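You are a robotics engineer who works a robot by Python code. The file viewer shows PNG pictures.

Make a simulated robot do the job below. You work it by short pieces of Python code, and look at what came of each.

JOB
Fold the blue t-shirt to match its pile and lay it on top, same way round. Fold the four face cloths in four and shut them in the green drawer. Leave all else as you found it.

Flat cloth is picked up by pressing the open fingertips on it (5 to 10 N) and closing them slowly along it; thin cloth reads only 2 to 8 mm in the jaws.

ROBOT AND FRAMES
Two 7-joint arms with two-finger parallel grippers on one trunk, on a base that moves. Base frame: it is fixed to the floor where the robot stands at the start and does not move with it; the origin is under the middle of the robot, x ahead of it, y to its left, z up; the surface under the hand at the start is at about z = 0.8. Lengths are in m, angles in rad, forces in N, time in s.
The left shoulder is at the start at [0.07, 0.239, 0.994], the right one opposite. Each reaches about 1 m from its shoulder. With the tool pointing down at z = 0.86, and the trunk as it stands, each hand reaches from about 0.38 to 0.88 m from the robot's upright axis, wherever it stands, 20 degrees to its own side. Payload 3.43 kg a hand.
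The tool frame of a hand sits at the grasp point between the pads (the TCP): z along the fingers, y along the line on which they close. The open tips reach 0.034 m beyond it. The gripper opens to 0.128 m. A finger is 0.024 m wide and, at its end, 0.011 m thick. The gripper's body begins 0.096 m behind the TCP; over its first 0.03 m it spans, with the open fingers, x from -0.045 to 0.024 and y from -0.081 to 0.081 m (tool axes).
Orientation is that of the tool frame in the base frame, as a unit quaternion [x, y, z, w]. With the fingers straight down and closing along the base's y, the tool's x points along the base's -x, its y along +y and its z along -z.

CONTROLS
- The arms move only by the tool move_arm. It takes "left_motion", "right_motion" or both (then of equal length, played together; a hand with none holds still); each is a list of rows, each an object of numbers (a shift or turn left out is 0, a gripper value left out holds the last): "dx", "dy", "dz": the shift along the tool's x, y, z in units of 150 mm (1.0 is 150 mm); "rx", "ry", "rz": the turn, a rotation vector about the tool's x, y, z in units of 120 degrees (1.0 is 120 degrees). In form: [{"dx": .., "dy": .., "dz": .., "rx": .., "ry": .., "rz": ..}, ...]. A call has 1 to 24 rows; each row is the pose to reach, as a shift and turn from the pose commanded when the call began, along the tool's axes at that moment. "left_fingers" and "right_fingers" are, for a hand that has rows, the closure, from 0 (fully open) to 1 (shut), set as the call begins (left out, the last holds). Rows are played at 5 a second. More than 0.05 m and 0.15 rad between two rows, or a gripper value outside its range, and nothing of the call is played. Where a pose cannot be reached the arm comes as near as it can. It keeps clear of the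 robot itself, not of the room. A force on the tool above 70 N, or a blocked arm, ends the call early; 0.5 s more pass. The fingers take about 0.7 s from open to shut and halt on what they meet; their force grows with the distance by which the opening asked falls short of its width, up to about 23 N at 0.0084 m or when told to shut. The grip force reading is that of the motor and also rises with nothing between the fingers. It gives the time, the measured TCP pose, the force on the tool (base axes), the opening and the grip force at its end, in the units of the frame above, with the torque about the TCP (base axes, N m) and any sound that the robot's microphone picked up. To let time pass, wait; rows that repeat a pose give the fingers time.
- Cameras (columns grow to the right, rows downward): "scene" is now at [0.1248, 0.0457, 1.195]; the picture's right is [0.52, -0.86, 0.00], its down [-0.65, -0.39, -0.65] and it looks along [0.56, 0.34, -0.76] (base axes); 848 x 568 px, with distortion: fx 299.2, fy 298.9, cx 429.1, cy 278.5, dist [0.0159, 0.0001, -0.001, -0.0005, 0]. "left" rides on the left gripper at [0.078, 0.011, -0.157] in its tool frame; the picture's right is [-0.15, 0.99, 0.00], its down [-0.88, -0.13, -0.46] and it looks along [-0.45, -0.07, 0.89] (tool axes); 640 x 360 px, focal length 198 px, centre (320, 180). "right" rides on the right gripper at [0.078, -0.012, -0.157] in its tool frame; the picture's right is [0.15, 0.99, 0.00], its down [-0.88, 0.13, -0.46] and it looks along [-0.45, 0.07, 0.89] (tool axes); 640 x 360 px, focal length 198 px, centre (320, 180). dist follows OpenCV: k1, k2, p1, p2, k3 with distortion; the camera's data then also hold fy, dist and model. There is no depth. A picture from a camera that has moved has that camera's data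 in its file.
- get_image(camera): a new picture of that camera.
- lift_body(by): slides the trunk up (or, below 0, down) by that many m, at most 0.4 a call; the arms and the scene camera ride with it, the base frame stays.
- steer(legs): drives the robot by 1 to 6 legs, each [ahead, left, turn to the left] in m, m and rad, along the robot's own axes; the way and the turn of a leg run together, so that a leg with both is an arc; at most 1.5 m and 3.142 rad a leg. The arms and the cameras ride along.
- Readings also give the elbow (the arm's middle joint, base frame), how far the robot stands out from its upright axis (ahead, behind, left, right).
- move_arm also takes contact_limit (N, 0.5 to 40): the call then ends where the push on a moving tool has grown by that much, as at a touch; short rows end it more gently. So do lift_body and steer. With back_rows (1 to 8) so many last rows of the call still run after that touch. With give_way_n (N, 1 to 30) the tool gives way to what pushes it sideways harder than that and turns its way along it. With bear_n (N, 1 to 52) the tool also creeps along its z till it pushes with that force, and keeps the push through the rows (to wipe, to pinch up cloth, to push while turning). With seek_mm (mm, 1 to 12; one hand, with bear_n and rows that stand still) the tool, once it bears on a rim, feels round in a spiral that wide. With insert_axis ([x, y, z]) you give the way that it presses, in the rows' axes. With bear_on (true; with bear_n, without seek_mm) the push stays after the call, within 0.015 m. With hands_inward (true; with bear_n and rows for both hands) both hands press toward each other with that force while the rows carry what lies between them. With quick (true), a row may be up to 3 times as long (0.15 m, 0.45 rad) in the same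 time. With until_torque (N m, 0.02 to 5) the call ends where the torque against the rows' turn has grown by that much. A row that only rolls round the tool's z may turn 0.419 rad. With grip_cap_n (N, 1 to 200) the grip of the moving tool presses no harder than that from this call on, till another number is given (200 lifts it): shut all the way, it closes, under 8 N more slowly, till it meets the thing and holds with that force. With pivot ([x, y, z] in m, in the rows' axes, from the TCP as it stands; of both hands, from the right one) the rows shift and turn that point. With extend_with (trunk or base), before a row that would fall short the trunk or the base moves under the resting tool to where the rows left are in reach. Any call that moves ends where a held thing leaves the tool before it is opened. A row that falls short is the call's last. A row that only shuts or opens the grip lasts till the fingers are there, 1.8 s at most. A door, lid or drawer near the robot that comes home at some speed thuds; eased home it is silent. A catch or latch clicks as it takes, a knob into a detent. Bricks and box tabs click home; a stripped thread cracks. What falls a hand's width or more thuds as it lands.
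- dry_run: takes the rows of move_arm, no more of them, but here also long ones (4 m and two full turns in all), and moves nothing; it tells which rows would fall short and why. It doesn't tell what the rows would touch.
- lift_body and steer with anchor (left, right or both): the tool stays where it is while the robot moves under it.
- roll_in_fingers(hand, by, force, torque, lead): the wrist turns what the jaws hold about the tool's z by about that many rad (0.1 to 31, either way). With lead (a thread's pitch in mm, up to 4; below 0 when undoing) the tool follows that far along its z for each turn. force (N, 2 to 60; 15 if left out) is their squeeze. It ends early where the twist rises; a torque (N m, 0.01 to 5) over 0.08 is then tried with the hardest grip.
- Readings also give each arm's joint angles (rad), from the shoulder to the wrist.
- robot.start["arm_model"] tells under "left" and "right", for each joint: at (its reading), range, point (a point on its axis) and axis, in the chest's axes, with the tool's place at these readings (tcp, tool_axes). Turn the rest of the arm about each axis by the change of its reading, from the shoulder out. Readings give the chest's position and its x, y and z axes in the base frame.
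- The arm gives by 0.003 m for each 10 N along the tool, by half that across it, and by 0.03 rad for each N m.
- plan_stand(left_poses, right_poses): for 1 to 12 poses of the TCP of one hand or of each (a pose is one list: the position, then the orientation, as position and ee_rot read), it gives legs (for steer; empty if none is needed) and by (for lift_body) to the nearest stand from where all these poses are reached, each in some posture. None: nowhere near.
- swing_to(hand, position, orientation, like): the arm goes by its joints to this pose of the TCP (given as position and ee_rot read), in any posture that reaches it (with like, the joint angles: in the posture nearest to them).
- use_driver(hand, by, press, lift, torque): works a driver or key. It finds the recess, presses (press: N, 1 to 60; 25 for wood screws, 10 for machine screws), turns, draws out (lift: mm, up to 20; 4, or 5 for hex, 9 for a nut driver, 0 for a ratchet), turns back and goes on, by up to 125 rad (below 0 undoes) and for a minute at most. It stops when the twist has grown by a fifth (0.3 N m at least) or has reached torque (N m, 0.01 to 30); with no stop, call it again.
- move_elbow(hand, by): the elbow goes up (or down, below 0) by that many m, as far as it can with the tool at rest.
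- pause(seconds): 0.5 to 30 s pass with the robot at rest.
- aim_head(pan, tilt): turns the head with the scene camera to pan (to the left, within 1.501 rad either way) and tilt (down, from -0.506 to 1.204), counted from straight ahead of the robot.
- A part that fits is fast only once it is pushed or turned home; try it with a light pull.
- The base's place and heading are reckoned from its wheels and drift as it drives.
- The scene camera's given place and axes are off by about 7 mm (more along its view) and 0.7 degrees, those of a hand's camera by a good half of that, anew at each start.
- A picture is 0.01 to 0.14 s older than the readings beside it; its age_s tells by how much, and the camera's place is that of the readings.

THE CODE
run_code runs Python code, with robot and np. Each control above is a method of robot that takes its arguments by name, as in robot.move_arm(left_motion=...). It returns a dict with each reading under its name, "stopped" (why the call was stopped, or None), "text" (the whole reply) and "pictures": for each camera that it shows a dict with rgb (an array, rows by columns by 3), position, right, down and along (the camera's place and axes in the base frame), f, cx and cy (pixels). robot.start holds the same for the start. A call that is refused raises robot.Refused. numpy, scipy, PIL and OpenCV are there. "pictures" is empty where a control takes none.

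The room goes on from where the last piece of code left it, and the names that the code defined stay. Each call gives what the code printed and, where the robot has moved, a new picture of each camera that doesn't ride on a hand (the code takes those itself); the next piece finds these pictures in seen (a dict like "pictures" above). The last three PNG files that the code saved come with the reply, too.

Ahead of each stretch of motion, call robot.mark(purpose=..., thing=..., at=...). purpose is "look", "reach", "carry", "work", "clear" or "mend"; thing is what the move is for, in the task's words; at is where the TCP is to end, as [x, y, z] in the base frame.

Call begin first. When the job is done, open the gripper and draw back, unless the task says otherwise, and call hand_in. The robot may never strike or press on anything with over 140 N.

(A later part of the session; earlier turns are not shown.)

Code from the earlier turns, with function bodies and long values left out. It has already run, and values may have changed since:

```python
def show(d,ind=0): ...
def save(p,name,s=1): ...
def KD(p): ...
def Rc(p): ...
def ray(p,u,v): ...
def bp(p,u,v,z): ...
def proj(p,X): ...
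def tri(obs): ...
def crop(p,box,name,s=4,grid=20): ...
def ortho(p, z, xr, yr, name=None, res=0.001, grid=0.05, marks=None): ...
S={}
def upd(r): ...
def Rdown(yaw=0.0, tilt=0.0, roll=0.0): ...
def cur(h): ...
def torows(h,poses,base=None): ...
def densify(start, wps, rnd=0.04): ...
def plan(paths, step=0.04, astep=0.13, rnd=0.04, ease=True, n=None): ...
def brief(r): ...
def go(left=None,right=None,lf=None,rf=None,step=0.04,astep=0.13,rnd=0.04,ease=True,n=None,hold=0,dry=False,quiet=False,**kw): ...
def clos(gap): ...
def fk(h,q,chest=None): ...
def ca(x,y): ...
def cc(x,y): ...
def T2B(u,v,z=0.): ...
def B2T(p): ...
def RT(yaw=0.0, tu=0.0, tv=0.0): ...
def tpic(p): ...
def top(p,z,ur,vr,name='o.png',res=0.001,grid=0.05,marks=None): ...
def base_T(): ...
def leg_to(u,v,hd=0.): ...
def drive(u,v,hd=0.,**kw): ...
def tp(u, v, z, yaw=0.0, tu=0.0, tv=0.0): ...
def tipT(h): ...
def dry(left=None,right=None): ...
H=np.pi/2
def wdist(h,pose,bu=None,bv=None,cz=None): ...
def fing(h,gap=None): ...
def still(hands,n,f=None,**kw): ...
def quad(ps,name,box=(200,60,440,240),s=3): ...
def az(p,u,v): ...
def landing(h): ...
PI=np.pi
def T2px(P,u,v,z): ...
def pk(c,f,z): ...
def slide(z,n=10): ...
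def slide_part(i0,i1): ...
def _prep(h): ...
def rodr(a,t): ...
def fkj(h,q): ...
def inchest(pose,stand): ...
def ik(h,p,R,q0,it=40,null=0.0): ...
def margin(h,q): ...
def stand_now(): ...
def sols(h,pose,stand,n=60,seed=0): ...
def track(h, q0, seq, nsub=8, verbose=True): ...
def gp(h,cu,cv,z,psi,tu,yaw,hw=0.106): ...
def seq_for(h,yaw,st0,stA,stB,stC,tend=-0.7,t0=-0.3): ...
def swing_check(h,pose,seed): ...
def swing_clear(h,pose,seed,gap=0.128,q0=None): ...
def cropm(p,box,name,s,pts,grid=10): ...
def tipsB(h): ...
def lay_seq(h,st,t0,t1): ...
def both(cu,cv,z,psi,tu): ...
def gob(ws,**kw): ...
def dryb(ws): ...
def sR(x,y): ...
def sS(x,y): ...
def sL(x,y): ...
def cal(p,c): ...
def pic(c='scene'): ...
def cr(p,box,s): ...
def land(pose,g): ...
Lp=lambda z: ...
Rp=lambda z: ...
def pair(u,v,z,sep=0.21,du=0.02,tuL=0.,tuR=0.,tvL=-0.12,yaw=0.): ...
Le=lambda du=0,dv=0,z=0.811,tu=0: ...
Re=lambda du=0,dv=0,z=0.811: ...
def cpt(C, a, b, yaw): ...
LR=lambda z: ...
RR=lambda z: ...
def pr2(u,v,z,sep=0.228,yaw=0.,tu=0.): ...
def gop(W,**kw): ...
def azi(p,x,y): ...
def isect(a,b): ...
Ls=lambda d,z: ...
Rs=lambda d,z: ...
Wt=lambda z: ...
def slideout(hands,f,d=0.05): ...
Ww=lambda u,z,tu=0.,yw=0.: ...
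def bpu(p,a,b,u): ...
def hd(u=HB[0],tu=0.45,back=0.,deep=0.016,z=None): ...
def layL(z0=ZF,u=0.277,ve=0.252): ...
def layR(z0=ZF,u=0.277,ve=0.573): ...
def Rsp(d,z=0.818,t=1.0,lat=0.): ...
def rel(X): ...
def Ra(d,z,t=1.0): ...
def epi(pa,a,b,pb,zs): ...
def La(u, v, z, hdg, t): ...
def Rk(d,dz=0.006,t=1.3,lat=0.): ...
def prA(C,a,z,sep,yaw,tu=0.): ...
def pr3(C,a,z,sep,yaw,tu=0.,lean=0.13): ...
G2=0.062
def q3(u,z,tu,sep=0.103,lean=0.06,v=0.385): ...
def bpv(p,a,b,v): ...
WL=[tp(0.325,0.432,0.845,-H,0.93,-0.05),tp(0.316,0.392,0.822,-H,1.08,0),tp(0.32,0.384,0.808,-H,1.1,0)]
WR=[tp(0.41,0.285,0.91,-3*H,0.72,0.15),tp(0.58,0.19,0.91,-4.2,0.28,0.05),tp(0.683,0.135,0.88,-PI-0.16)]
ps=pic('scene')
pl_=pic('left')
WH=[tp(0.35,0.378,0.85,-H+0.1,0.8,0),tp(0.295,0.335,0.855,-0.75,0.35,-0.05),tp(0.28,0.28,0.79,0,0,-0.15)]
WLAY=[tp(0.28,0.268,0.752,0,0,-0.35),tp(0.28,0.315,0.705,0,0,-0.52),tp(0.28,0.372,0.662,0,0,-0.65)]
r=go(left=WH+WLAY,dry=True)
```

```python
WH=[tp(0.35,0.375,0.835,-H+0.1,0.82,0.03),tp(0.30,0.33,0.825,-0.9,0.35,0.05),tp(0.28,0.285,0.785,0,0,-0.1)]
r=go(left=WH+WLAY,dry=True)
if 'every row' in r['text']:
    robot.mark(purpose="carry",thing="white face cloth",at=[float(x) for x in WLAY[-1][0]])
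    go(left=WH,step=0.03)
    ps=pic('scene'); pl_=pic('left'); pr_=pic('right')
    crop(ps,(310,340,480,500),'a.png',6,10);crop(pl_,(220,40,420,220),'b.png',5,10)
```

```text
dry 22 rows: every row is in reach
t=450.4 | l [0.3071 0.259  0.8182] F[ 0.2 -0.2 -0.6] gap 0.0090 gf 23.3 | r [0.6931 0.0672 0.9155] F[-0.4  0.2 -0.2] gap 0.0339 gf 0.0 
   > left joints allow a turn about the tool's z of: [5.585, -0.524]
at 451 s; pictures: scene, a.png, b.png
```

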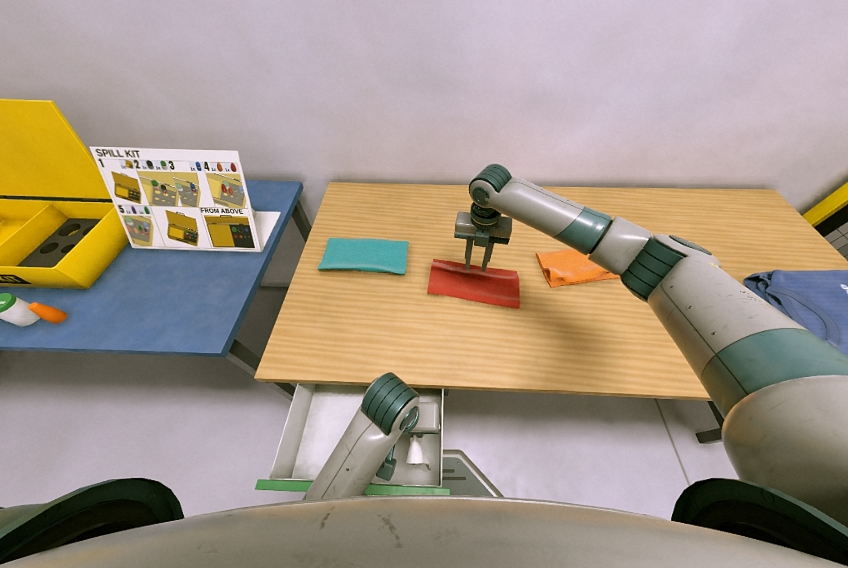

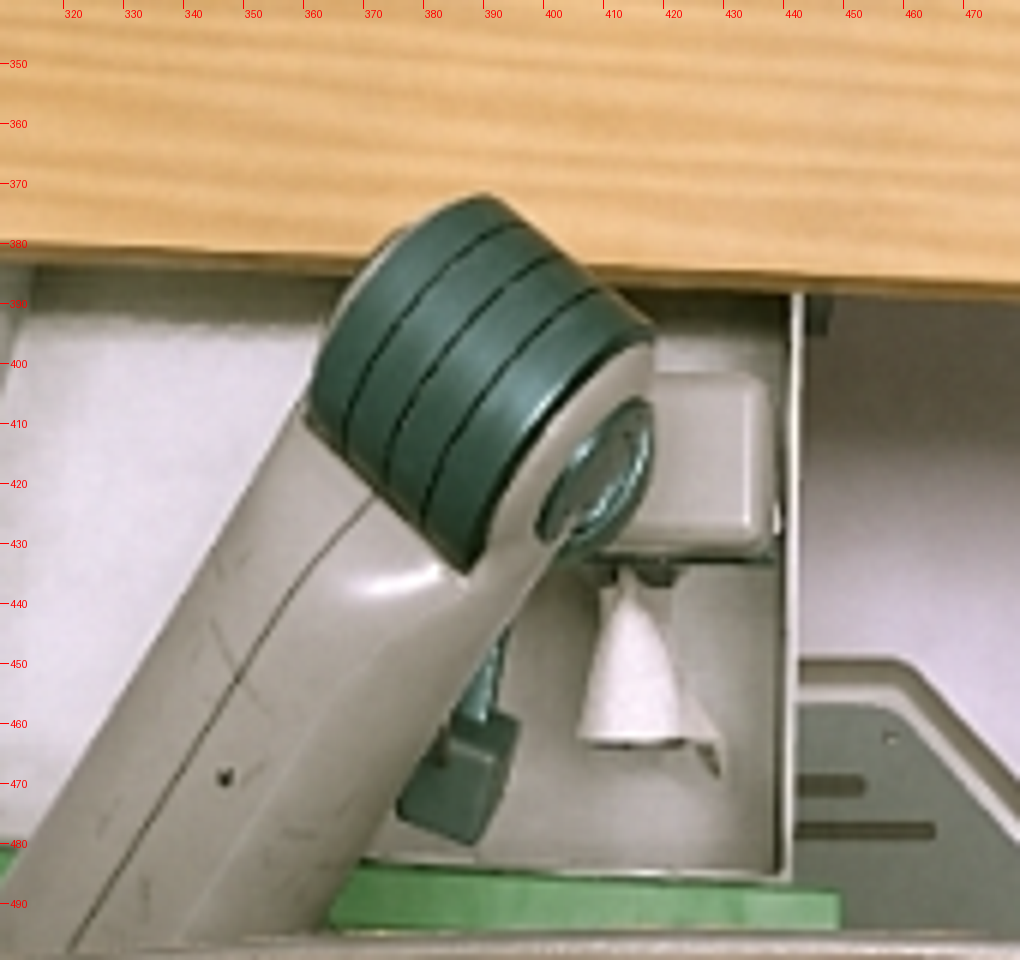

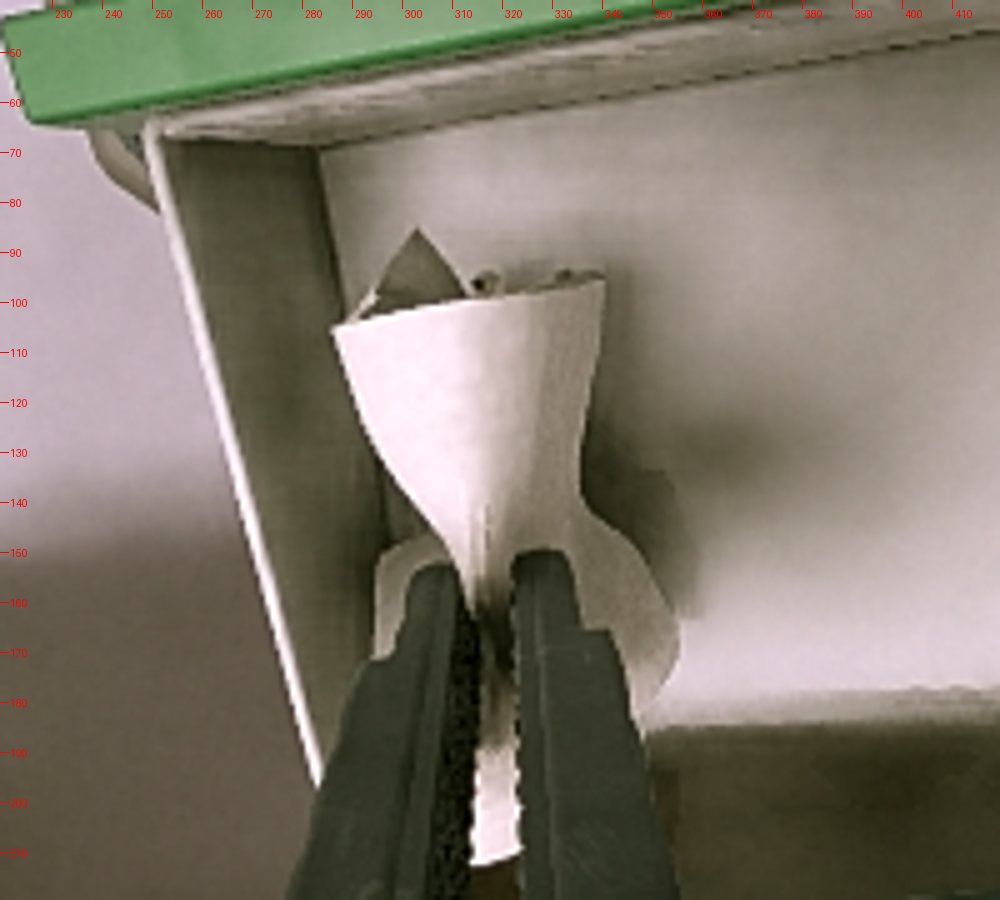

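```python
pa=pl_; 
go(left=[tp(0.28,0.272,0.772,0,0,-0.72)],step=0.03)
ps=pic('scene'); pl_=pic('left')
crop(ps,(340,370,480,500),'a.png',7,10);crop(pl_,(220,40,420,240),'b.png',5,10)
for z in(0.66,0.68,0.70): print(np.round(B2T(bp(pa,355,168,z)),3))
```

```text
t=453.5 | l [0.3084 0.2646 0.7979] F[-1.2 -0.3 -1.7] gap 0.0090 gf 23.2 | r [0.6931 0.0675 0.9155] F[-0.2  0.1 -0.6] gap 0.0339 gf 0.0 
   > left joints allow a turn about the tool's z of: [5.76, -1.222]
[0.348 0.324 0.66 ]
[0.339 0.323 0.68 ]
[0.329 0.322 0.7  ]
at 454 s; pictures: scene, a.png, b.png
```

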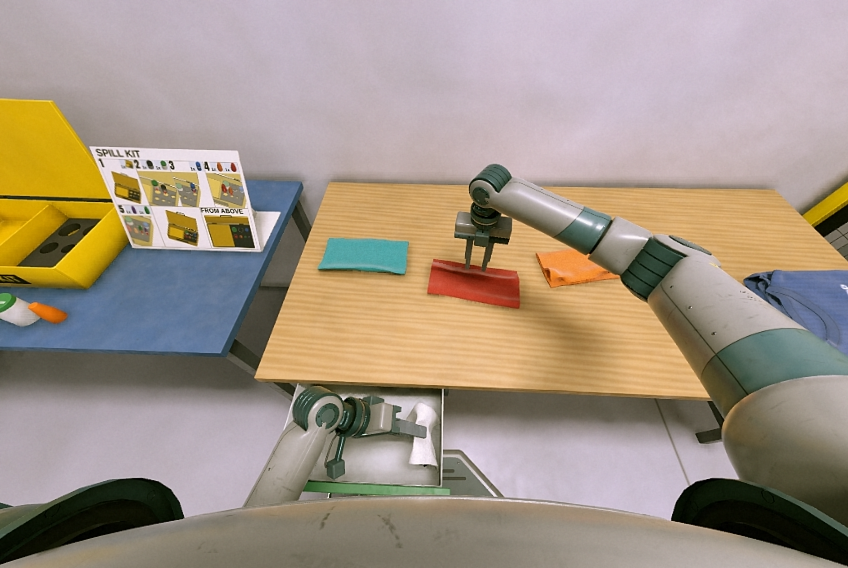

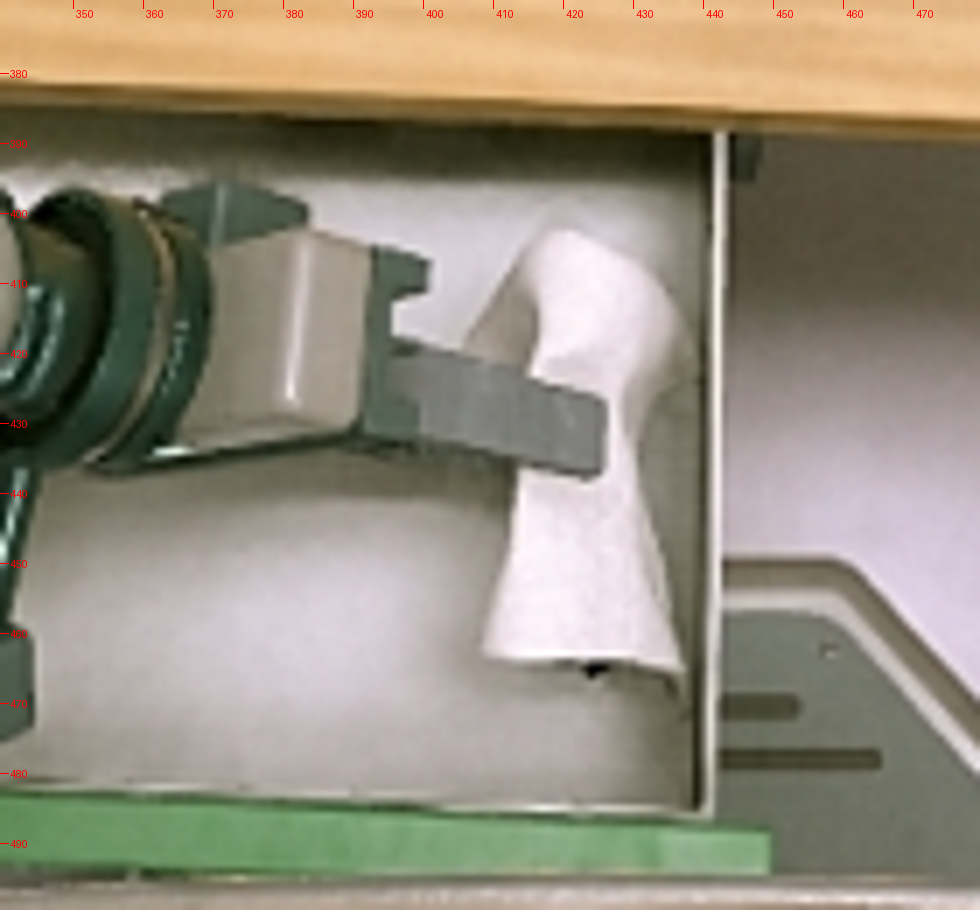

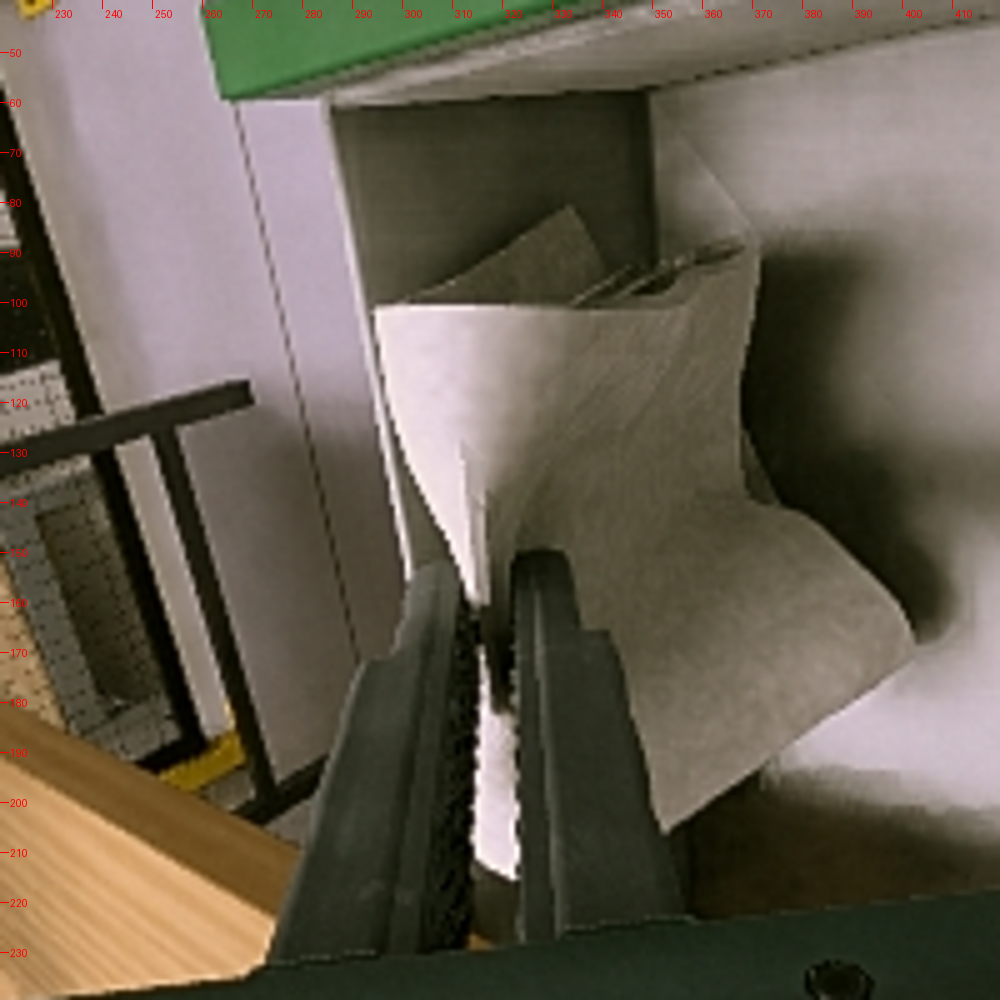

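```python
X,e=tri([(ps,405,420),(pl_,402,169)]); print(np.round(B2T(X),3),e)
X,e=tri([(ps,437,465),(pl_,294.5,101)]); print(np.round(B2T(X),3),e)
X,e=tri([(ps,437,472),(pl_,333,80.5)]); print(np.round(B2T(X),3),e)
for z in(0.65,0.665,0.68): print(np.round(B2T(bp(pl_,402,169,z)),3),np.round(B2T(bp(pl_,371,89,z)),3),np.round(B2T(bp(pl_,333,80.5,z)),3))
print(B2T(S['left_elbow']),S['left_joint angles'],B2T(S['chest position']))
```

```text
[0.321 0.32  0.673] [0.0004, 0.0004]
[0.218 0.234 0.757] [0.0032, 0.0032]
[0.207 0.232 0.685] [0.0016, 0.0016]
[0.333 0.312 0.65 ] [0.225 0.266 0.65 ] [0.209 0.205 0.65 ]
[0.325 0.317 0.665] [0.224 0.274 0.665] [0.209 0.217 0.665]
[0.318 0.323 0.68 ] [0.223 0.282 0.68 ] [0.208 0.228 0.68 ]
[-0.0395  0.5639  0.952 ] [-0.386, 0.213, -0.311, 2.171, 0.742, -1.471, 0.382] [0.0326 0.2449 1.3537]
at 454 s; pictures: none, as the robot has not moved
```

```python
UD=0.295
WO=[tp(UD-0.005,0.265,0.87,0,0,-0.66),tp(UD,0.20,0.885,0,0,-0.66),tp(UD,0.155,0.865,0,0,-0.72),tp(UD,0.155,0.795,0,0,-0.82)]
WI=[tp(UD,0.25,0.785,0,0,-0.9),tp(UD,0.292,0.755,0,0,-0.9),tp(UD,0.322,0.70,0,0,-0.85),tp(UD,0.368,0.664,0,0,-0.78)]
r=go(left=WO,dry=True); r=go(left=WO+WI,dry=True)
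# clearance of the gripper's body and camera to the drawer
def bodypts(pose):
    p,R=pose; P=[]
    for z in(-0.096,-0.16):
        for x in(-0.045,0.03):
            for y in(-0.081,0.081): P.append([x,y,z])
    P+= [[0.078+a,0.011+b,-0.157+c] for a in(-.02,.022) for b in(-.02,.02) for c in(-.03,.015)]
    return np.array([B2T(p+R.apply(q)) for q in P])
for w in WI[-2:]:
    P=bodypts(w); print(np.round(P[:8].min(0),3),np.round(P[:8].max(0),3),'cam',np.round(P[8:].min(0),3)); print(np.round(P[[1,5]],3))
```

```text
dry 8 rows: every row is in reach
dry 15 rows: every row is in reach
[0.265 0.366 0.725] [0.34  0.521 0.889] cam [0.195 0.448 0.793]
[[0.34  0.473 0.725]
 [0.34  0.521 0.767]]
[0.265 0.402 0.699] [0.34  0.562 0.859] cam [0.195 0.485 0.767]
[[0.34  0.517 0.699]
 [0.34  0.562 0.745]]
at 454 s; pictures: scene
```

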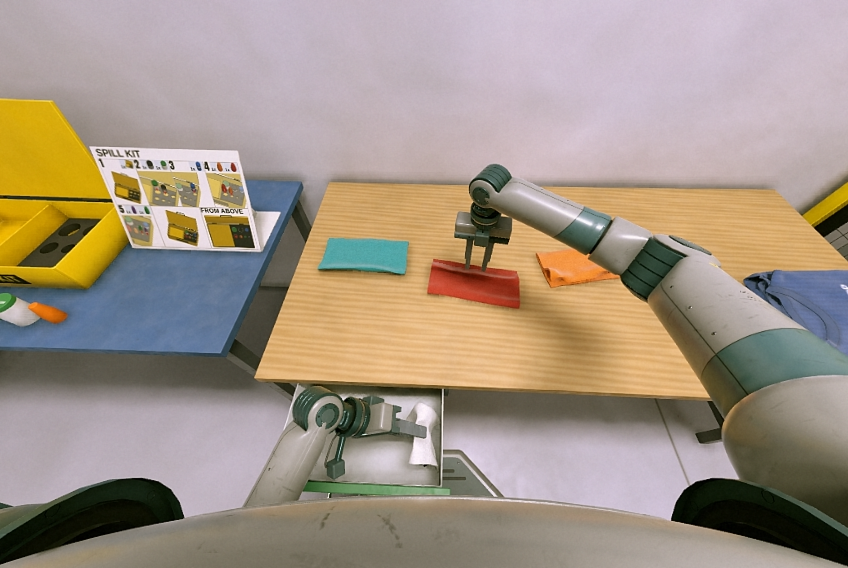

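```python
robot.mark(purpose="mend",thing="white face cloth",at=[float(x) for x in WI[-1][0]])
go(left=WO+WI[:1],step=0.035,rnd=0.03)
ps=pic('scene'); pl_=pic('left')
crop(ps,(370,370,510,500),'a.png',7,10);crop(pl_,(220,40,420,240),'b.png',5,10)
```

```text
t=456.5 | l [0.321  0.2459 0.8057] F[-2.4 -1.3 -3. ] gap 0.0087 gf 23.5 | r [0.6931 0.0675 0.9155] F[-0.4  0.4 -0.4] gap 0.0339 gf 0.1 
   > left joints allow a turn about the tool's z of: [6.109, -1.92]
at 457 s; pictures: scene, a.png, b.png
```

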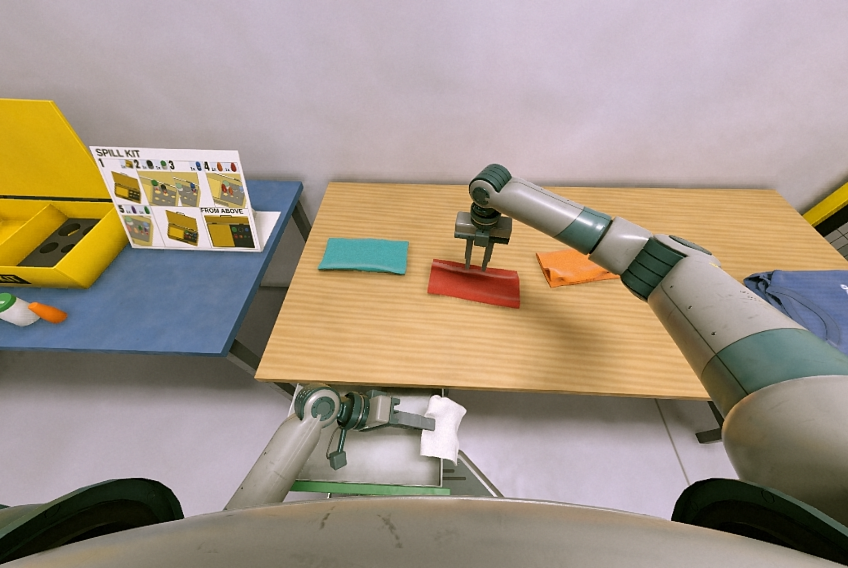

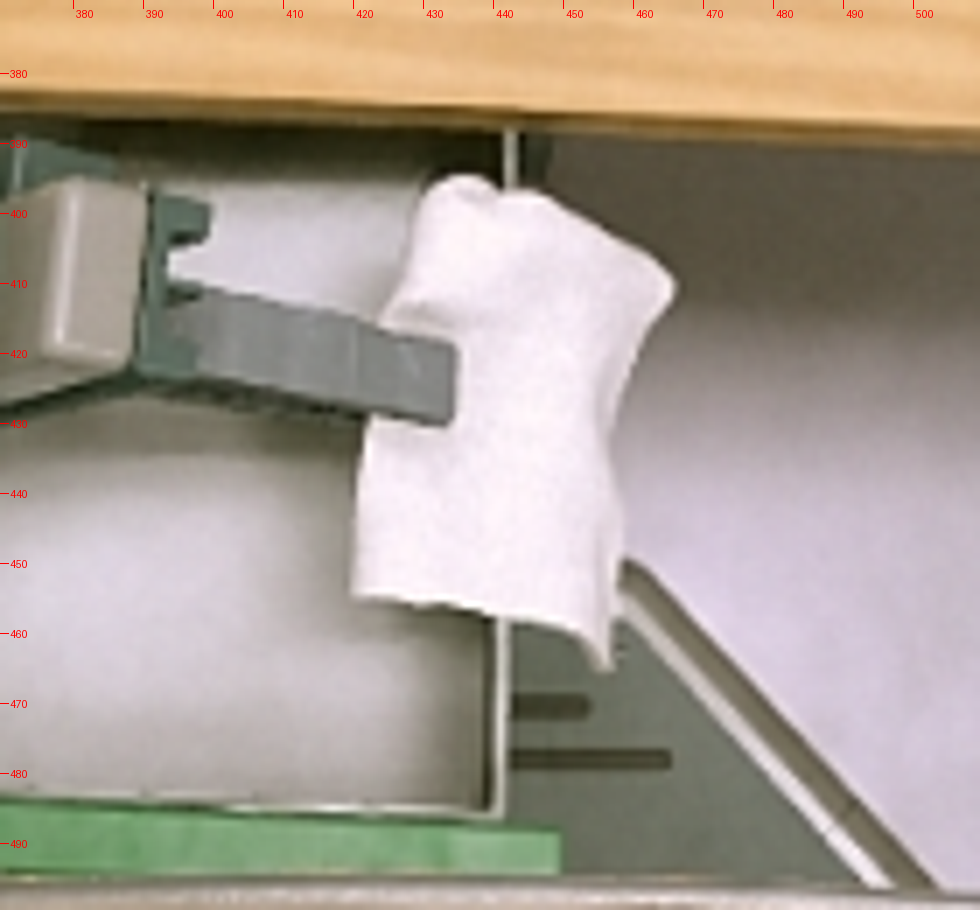

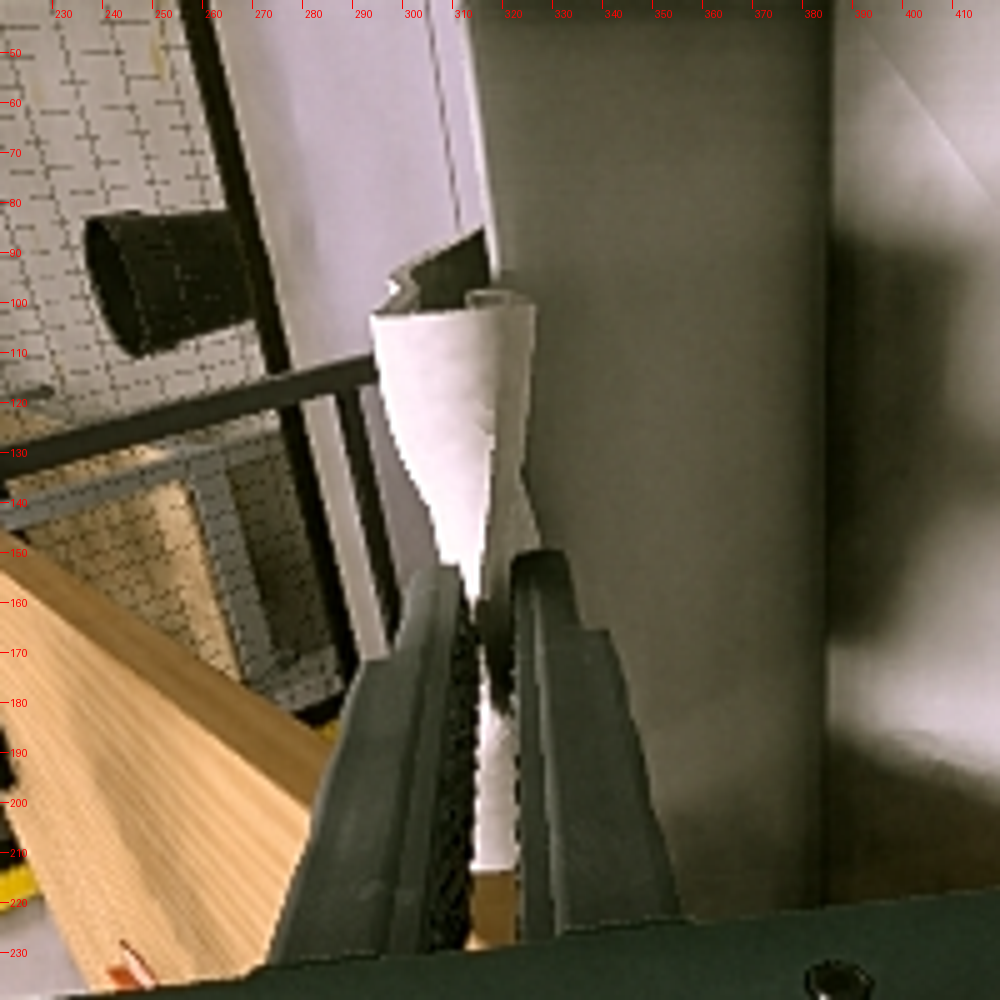

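```python
robot.mark(purpose="carry",thing="white face cloth",at=[float(x) for x in WI[-1][0]])
go(left=WI[1:],step=0.022,rnd=0.02)
ps=pic('scene'); pl_=pic('left')
crop(ps,(330,370,470,500),'a.png',7,10);crop(pl_,(220,40,420,240),'b.png',5,10)
print(B2T(S['left_elbow']))
```

```text
t=459.3 | l [0.333  0.361  0.6887] F[-1.4 -0.8 -1. ] gap 0.0087 gf 23.3 | r [0.6931 0.068  0.9157] F[-0.4  0.  -0.4] gap 0.0339 gf 0.0 
   > left joints allow a turn about the tool's z of: [3.316, -3.142]
[-0.0129  0.649   0.969 ]
at 459 s; pictures: scene, a.png, b.png
```

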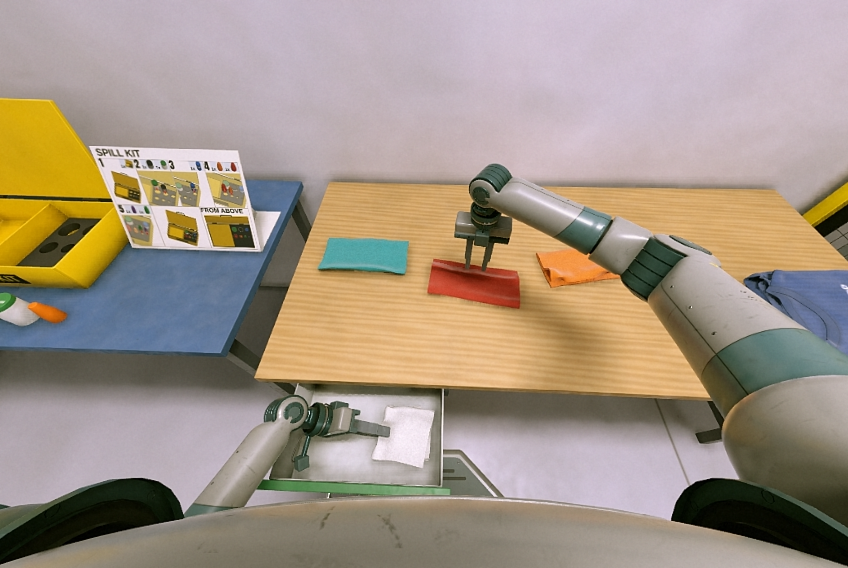

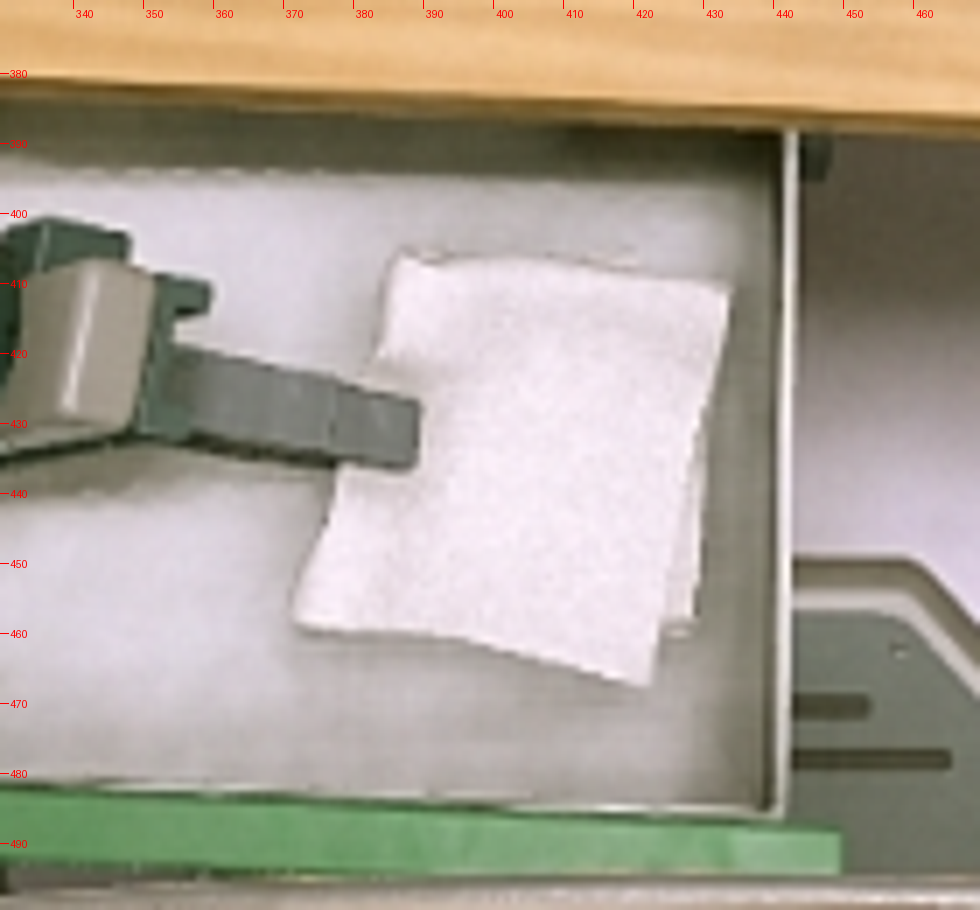

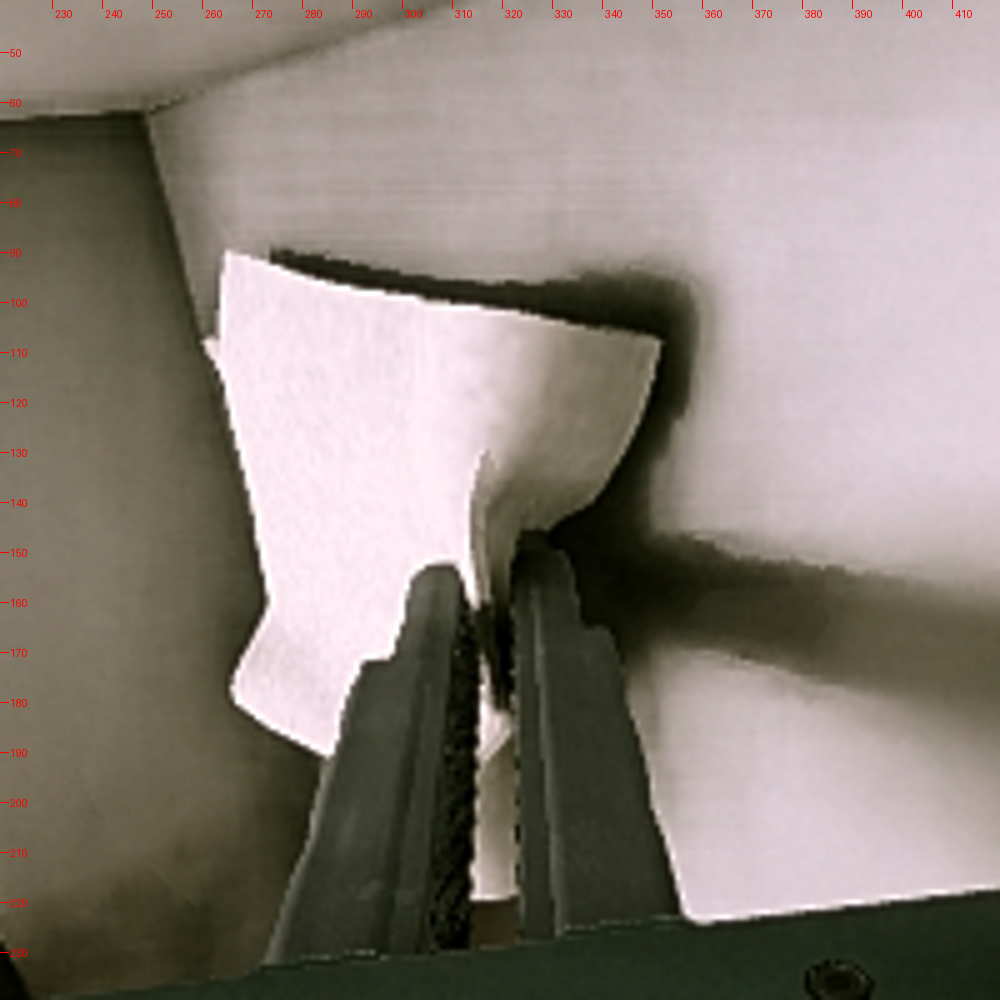

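```python
WU=[tp(UD,0.405,0.735,0,0,-0.65),tp(UD+0.02,0.42,0.80,-0.3,0.1,-0.4)]
robot.mark(purpose="clear",thing="white face cloth",at=[float(x) for x in WU[-1][0]])
slideout(['left'],clos(0.028),0.04)
ps=pic('scene'); pl_=pic('left')
crop(ps,(330,370,470,500),'a.png',7,10);crop(pl_,(220,40,420,240),'b.png',5,10)
```

```text
t=460.9 | l [0.3358 0.3883 0.7167] F[-2.  -0.4 -1.8] gap 0.0276 gf 0.0 | r [0.6932 0.0681 0.9156] F[-0.7  0.1 -0.3] gap 0.0339 gf 0.0 
   > left joints allow a turn about the tool's z of: [3.316, -3.316]
at 461 s; pictures: scene, a.png, b.png
```

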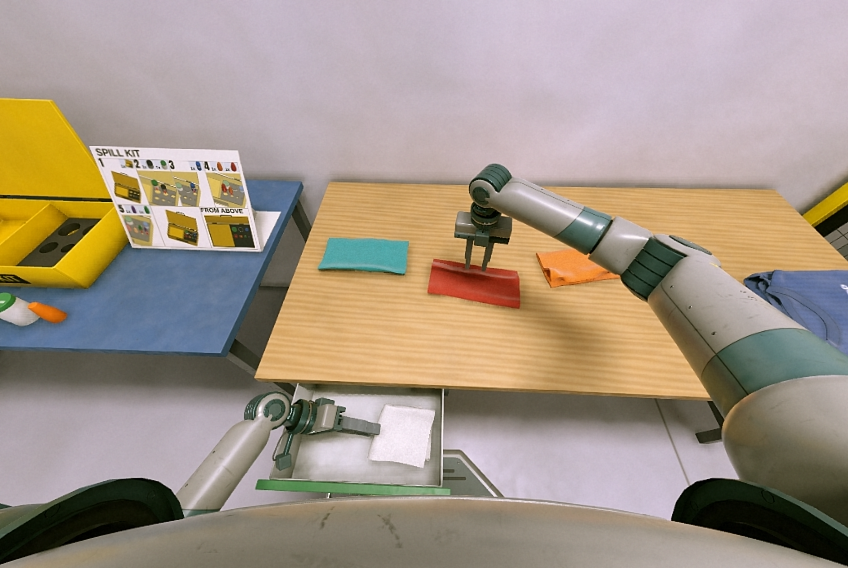

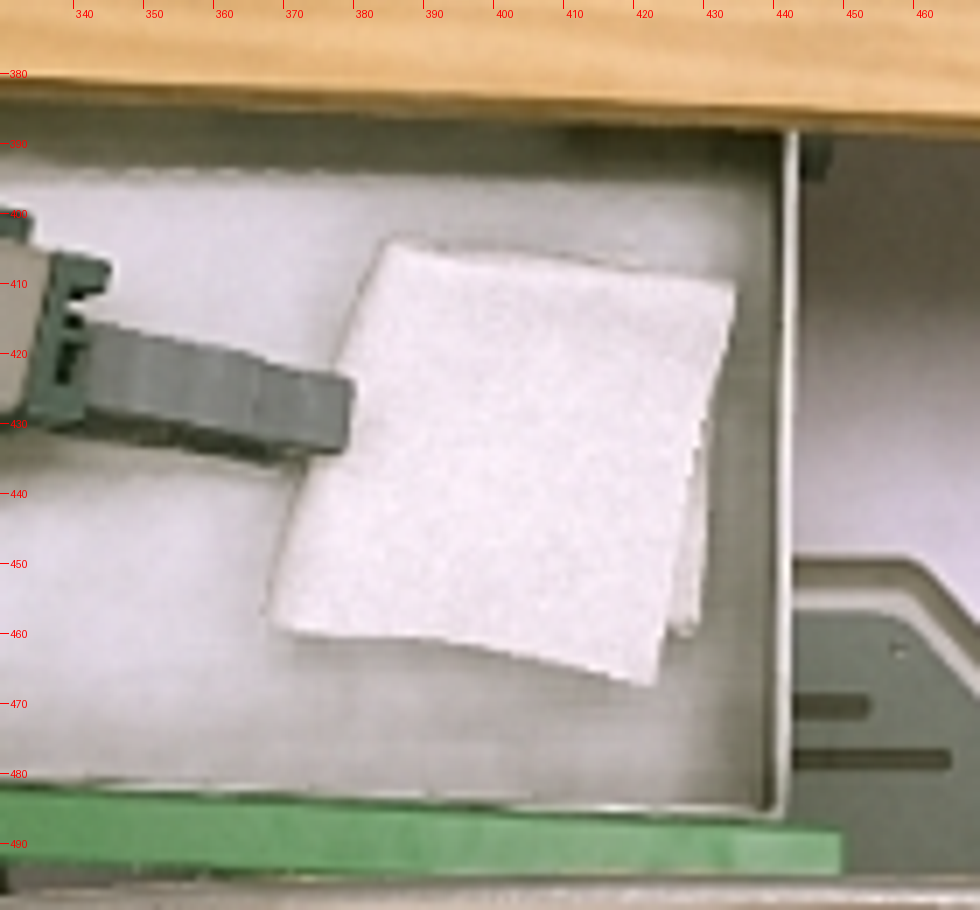

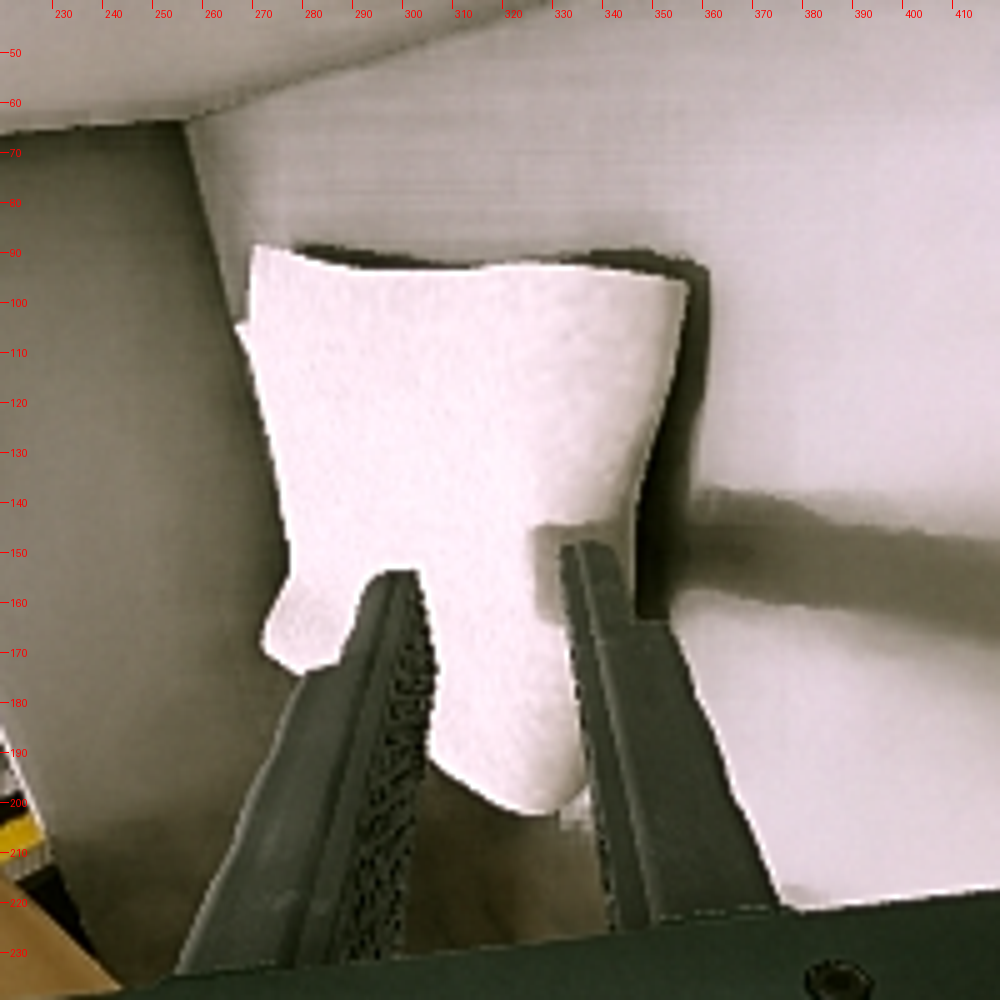

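```python
for nm,o in [('top near end',[(ps,423,467.5),(pl_,270.7,88.2)]),('low near end',[(ps,429,460),(pl_,266.5,104.5)]),('far end',[(ps,434.5,410.5),(pl_,272,169)]),('fold near',[(ps,368,458),(pl_,356.5,97)])]:
    X,e=tri(o); print(nm,np.round(B2T(X),4),e)
top(ps,0.655,(0.16,0.42),(0.2,0.46),'a.png',0.0004)
top(pic('right'),0.806,(0.55,0.90),(-0.38,0.32),'b.png',0.0006)
```

```text
top near end [0.218  0.2676 0.6473] [0.0025, 0.0025]
low near end [0.2367 0.253  0.652 ] [0.0048, 0.0048]
far end [0.3471 0.241  0.6665] [0.0007, 0.0007]
fold near [0.2365 0.4116 0.6431] [0.0036, 0.0036]
at 461 s; pictures: a.png, b.png
```

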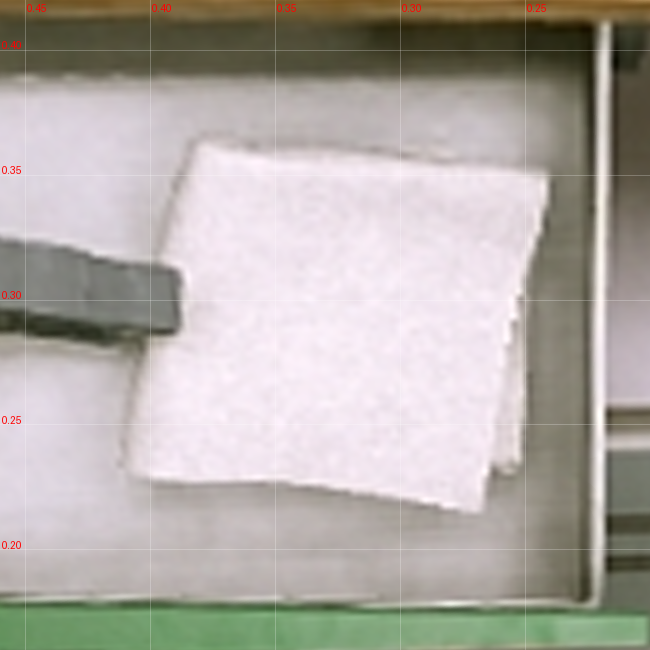

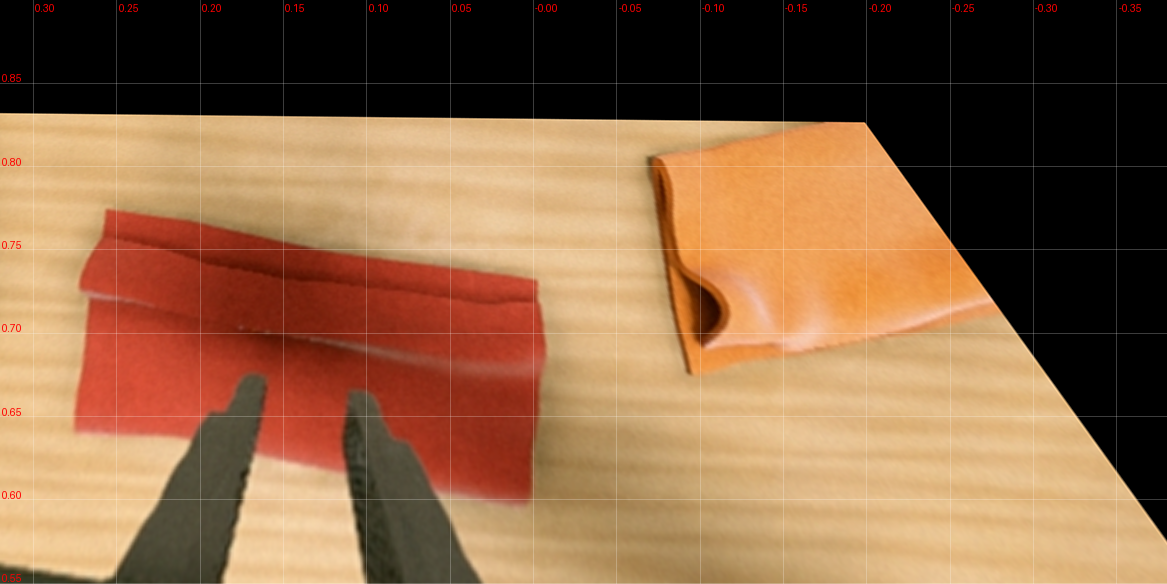

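```python
YR=H-0.10; LR=0.17
def prP(PL,PR,z,yaw,lean,tu=0.):
    # pair from the two fingertip places
    zl,zr=(z if np.ndim(z) else (z,z))
    a=pr3(PL,0,zl,0,yaw,tu,lean)[0]; b=pr3(PR,0,zr,0,yaw,tu,lean)[1]; return a,b
PLr=(0.644,0.136); PRr0=(0.715,0.130); PRr1=(0.732,0.1285)
P1=prP((0.635,0.137),(0.712,0.130),0.86,YR,LR)
WL=[tp(0.298,0.40,0.775,0,0,-0.5),tp(0.345,0.37,0.858,-0.03,0.1,-0.05),tp(0.53,0.22,0.885,-0.08,0.17,-0.03),P1[0]]
R0=cur('right')
WR=[R0,tp(0.695,0.133,0.878,-PI-0.14,-0.06,0),tp(0.715,0.13,0.872,-PI-0.11,-0.17,0.017),P1[1]]
r=go(left=WL,right=WR,dry=True)
Pd=prP(PLr,PRr1,0.81,YR,LR)
r=go(left=WL+[Pd[0]],right=WR+[Pd[1]],dry=True)
```

```text
dry 17 rows: every row is in reach
dry 18 rows: every row is in reach
at 461 s; pictures: scene
```

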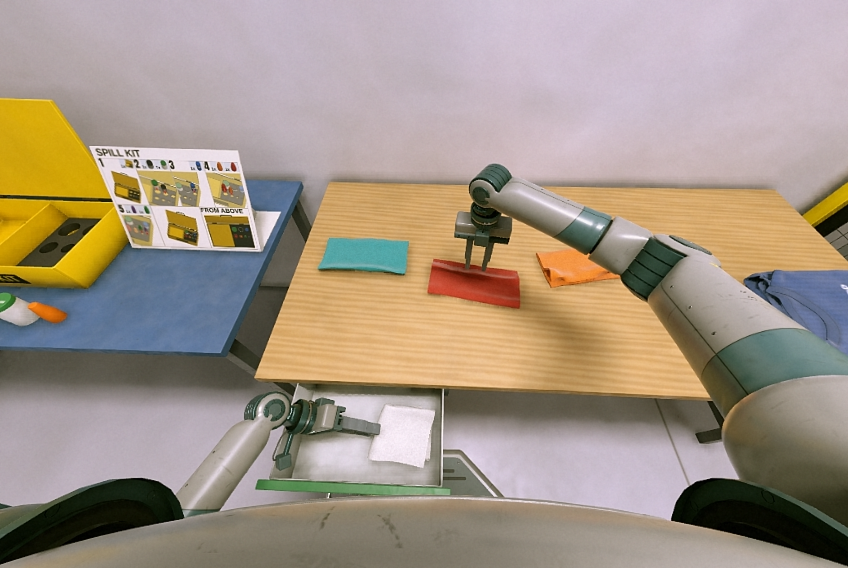

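```python
robot.mark(purpose="reach",thing="red face cloth",at=[float(x) for x in Pd[0][0]])
go(left=WL,right=WR,lf=clos(G2),rf=clos(G2))
ps=pic('scene'); pl_=pic('left'); pr_=pic('right')
P0=prP(PLr,PRr0,0.81,YR,LR)
mk=land(P0[0],G2)+land(P0[1],G2)
top(ps,0.806,(0.56,0.82),(-0.04,0.31),'a.png',0.0004,marks=mk); top(pl_,0.806,(0.56,0.82),(-0.04,0.31),'b.png',0.0004,marks=mk); top(pr_,0.806,(0.56,0.82),(-0.04,0.31),'c.png',0.0004,marks=mk)
```

```text
t=465.1 | l [0.6402 0.0742 0.8933] F[ 0.  -0.1  0.1] gap 0.0618 gf 0.1 | r [0.7275 0.0564 0.8931] F[-0.4 -0.2  0.2] gap 0.0618 gf 0.0 
   > left joints allow a turn about the tool's z of: [4.363, -2.269]
   > right joints allow a turn about the tool's z of: [4.887, -0.698]
at 465 s; pictures: scene, a.png, b.png, c.png
```

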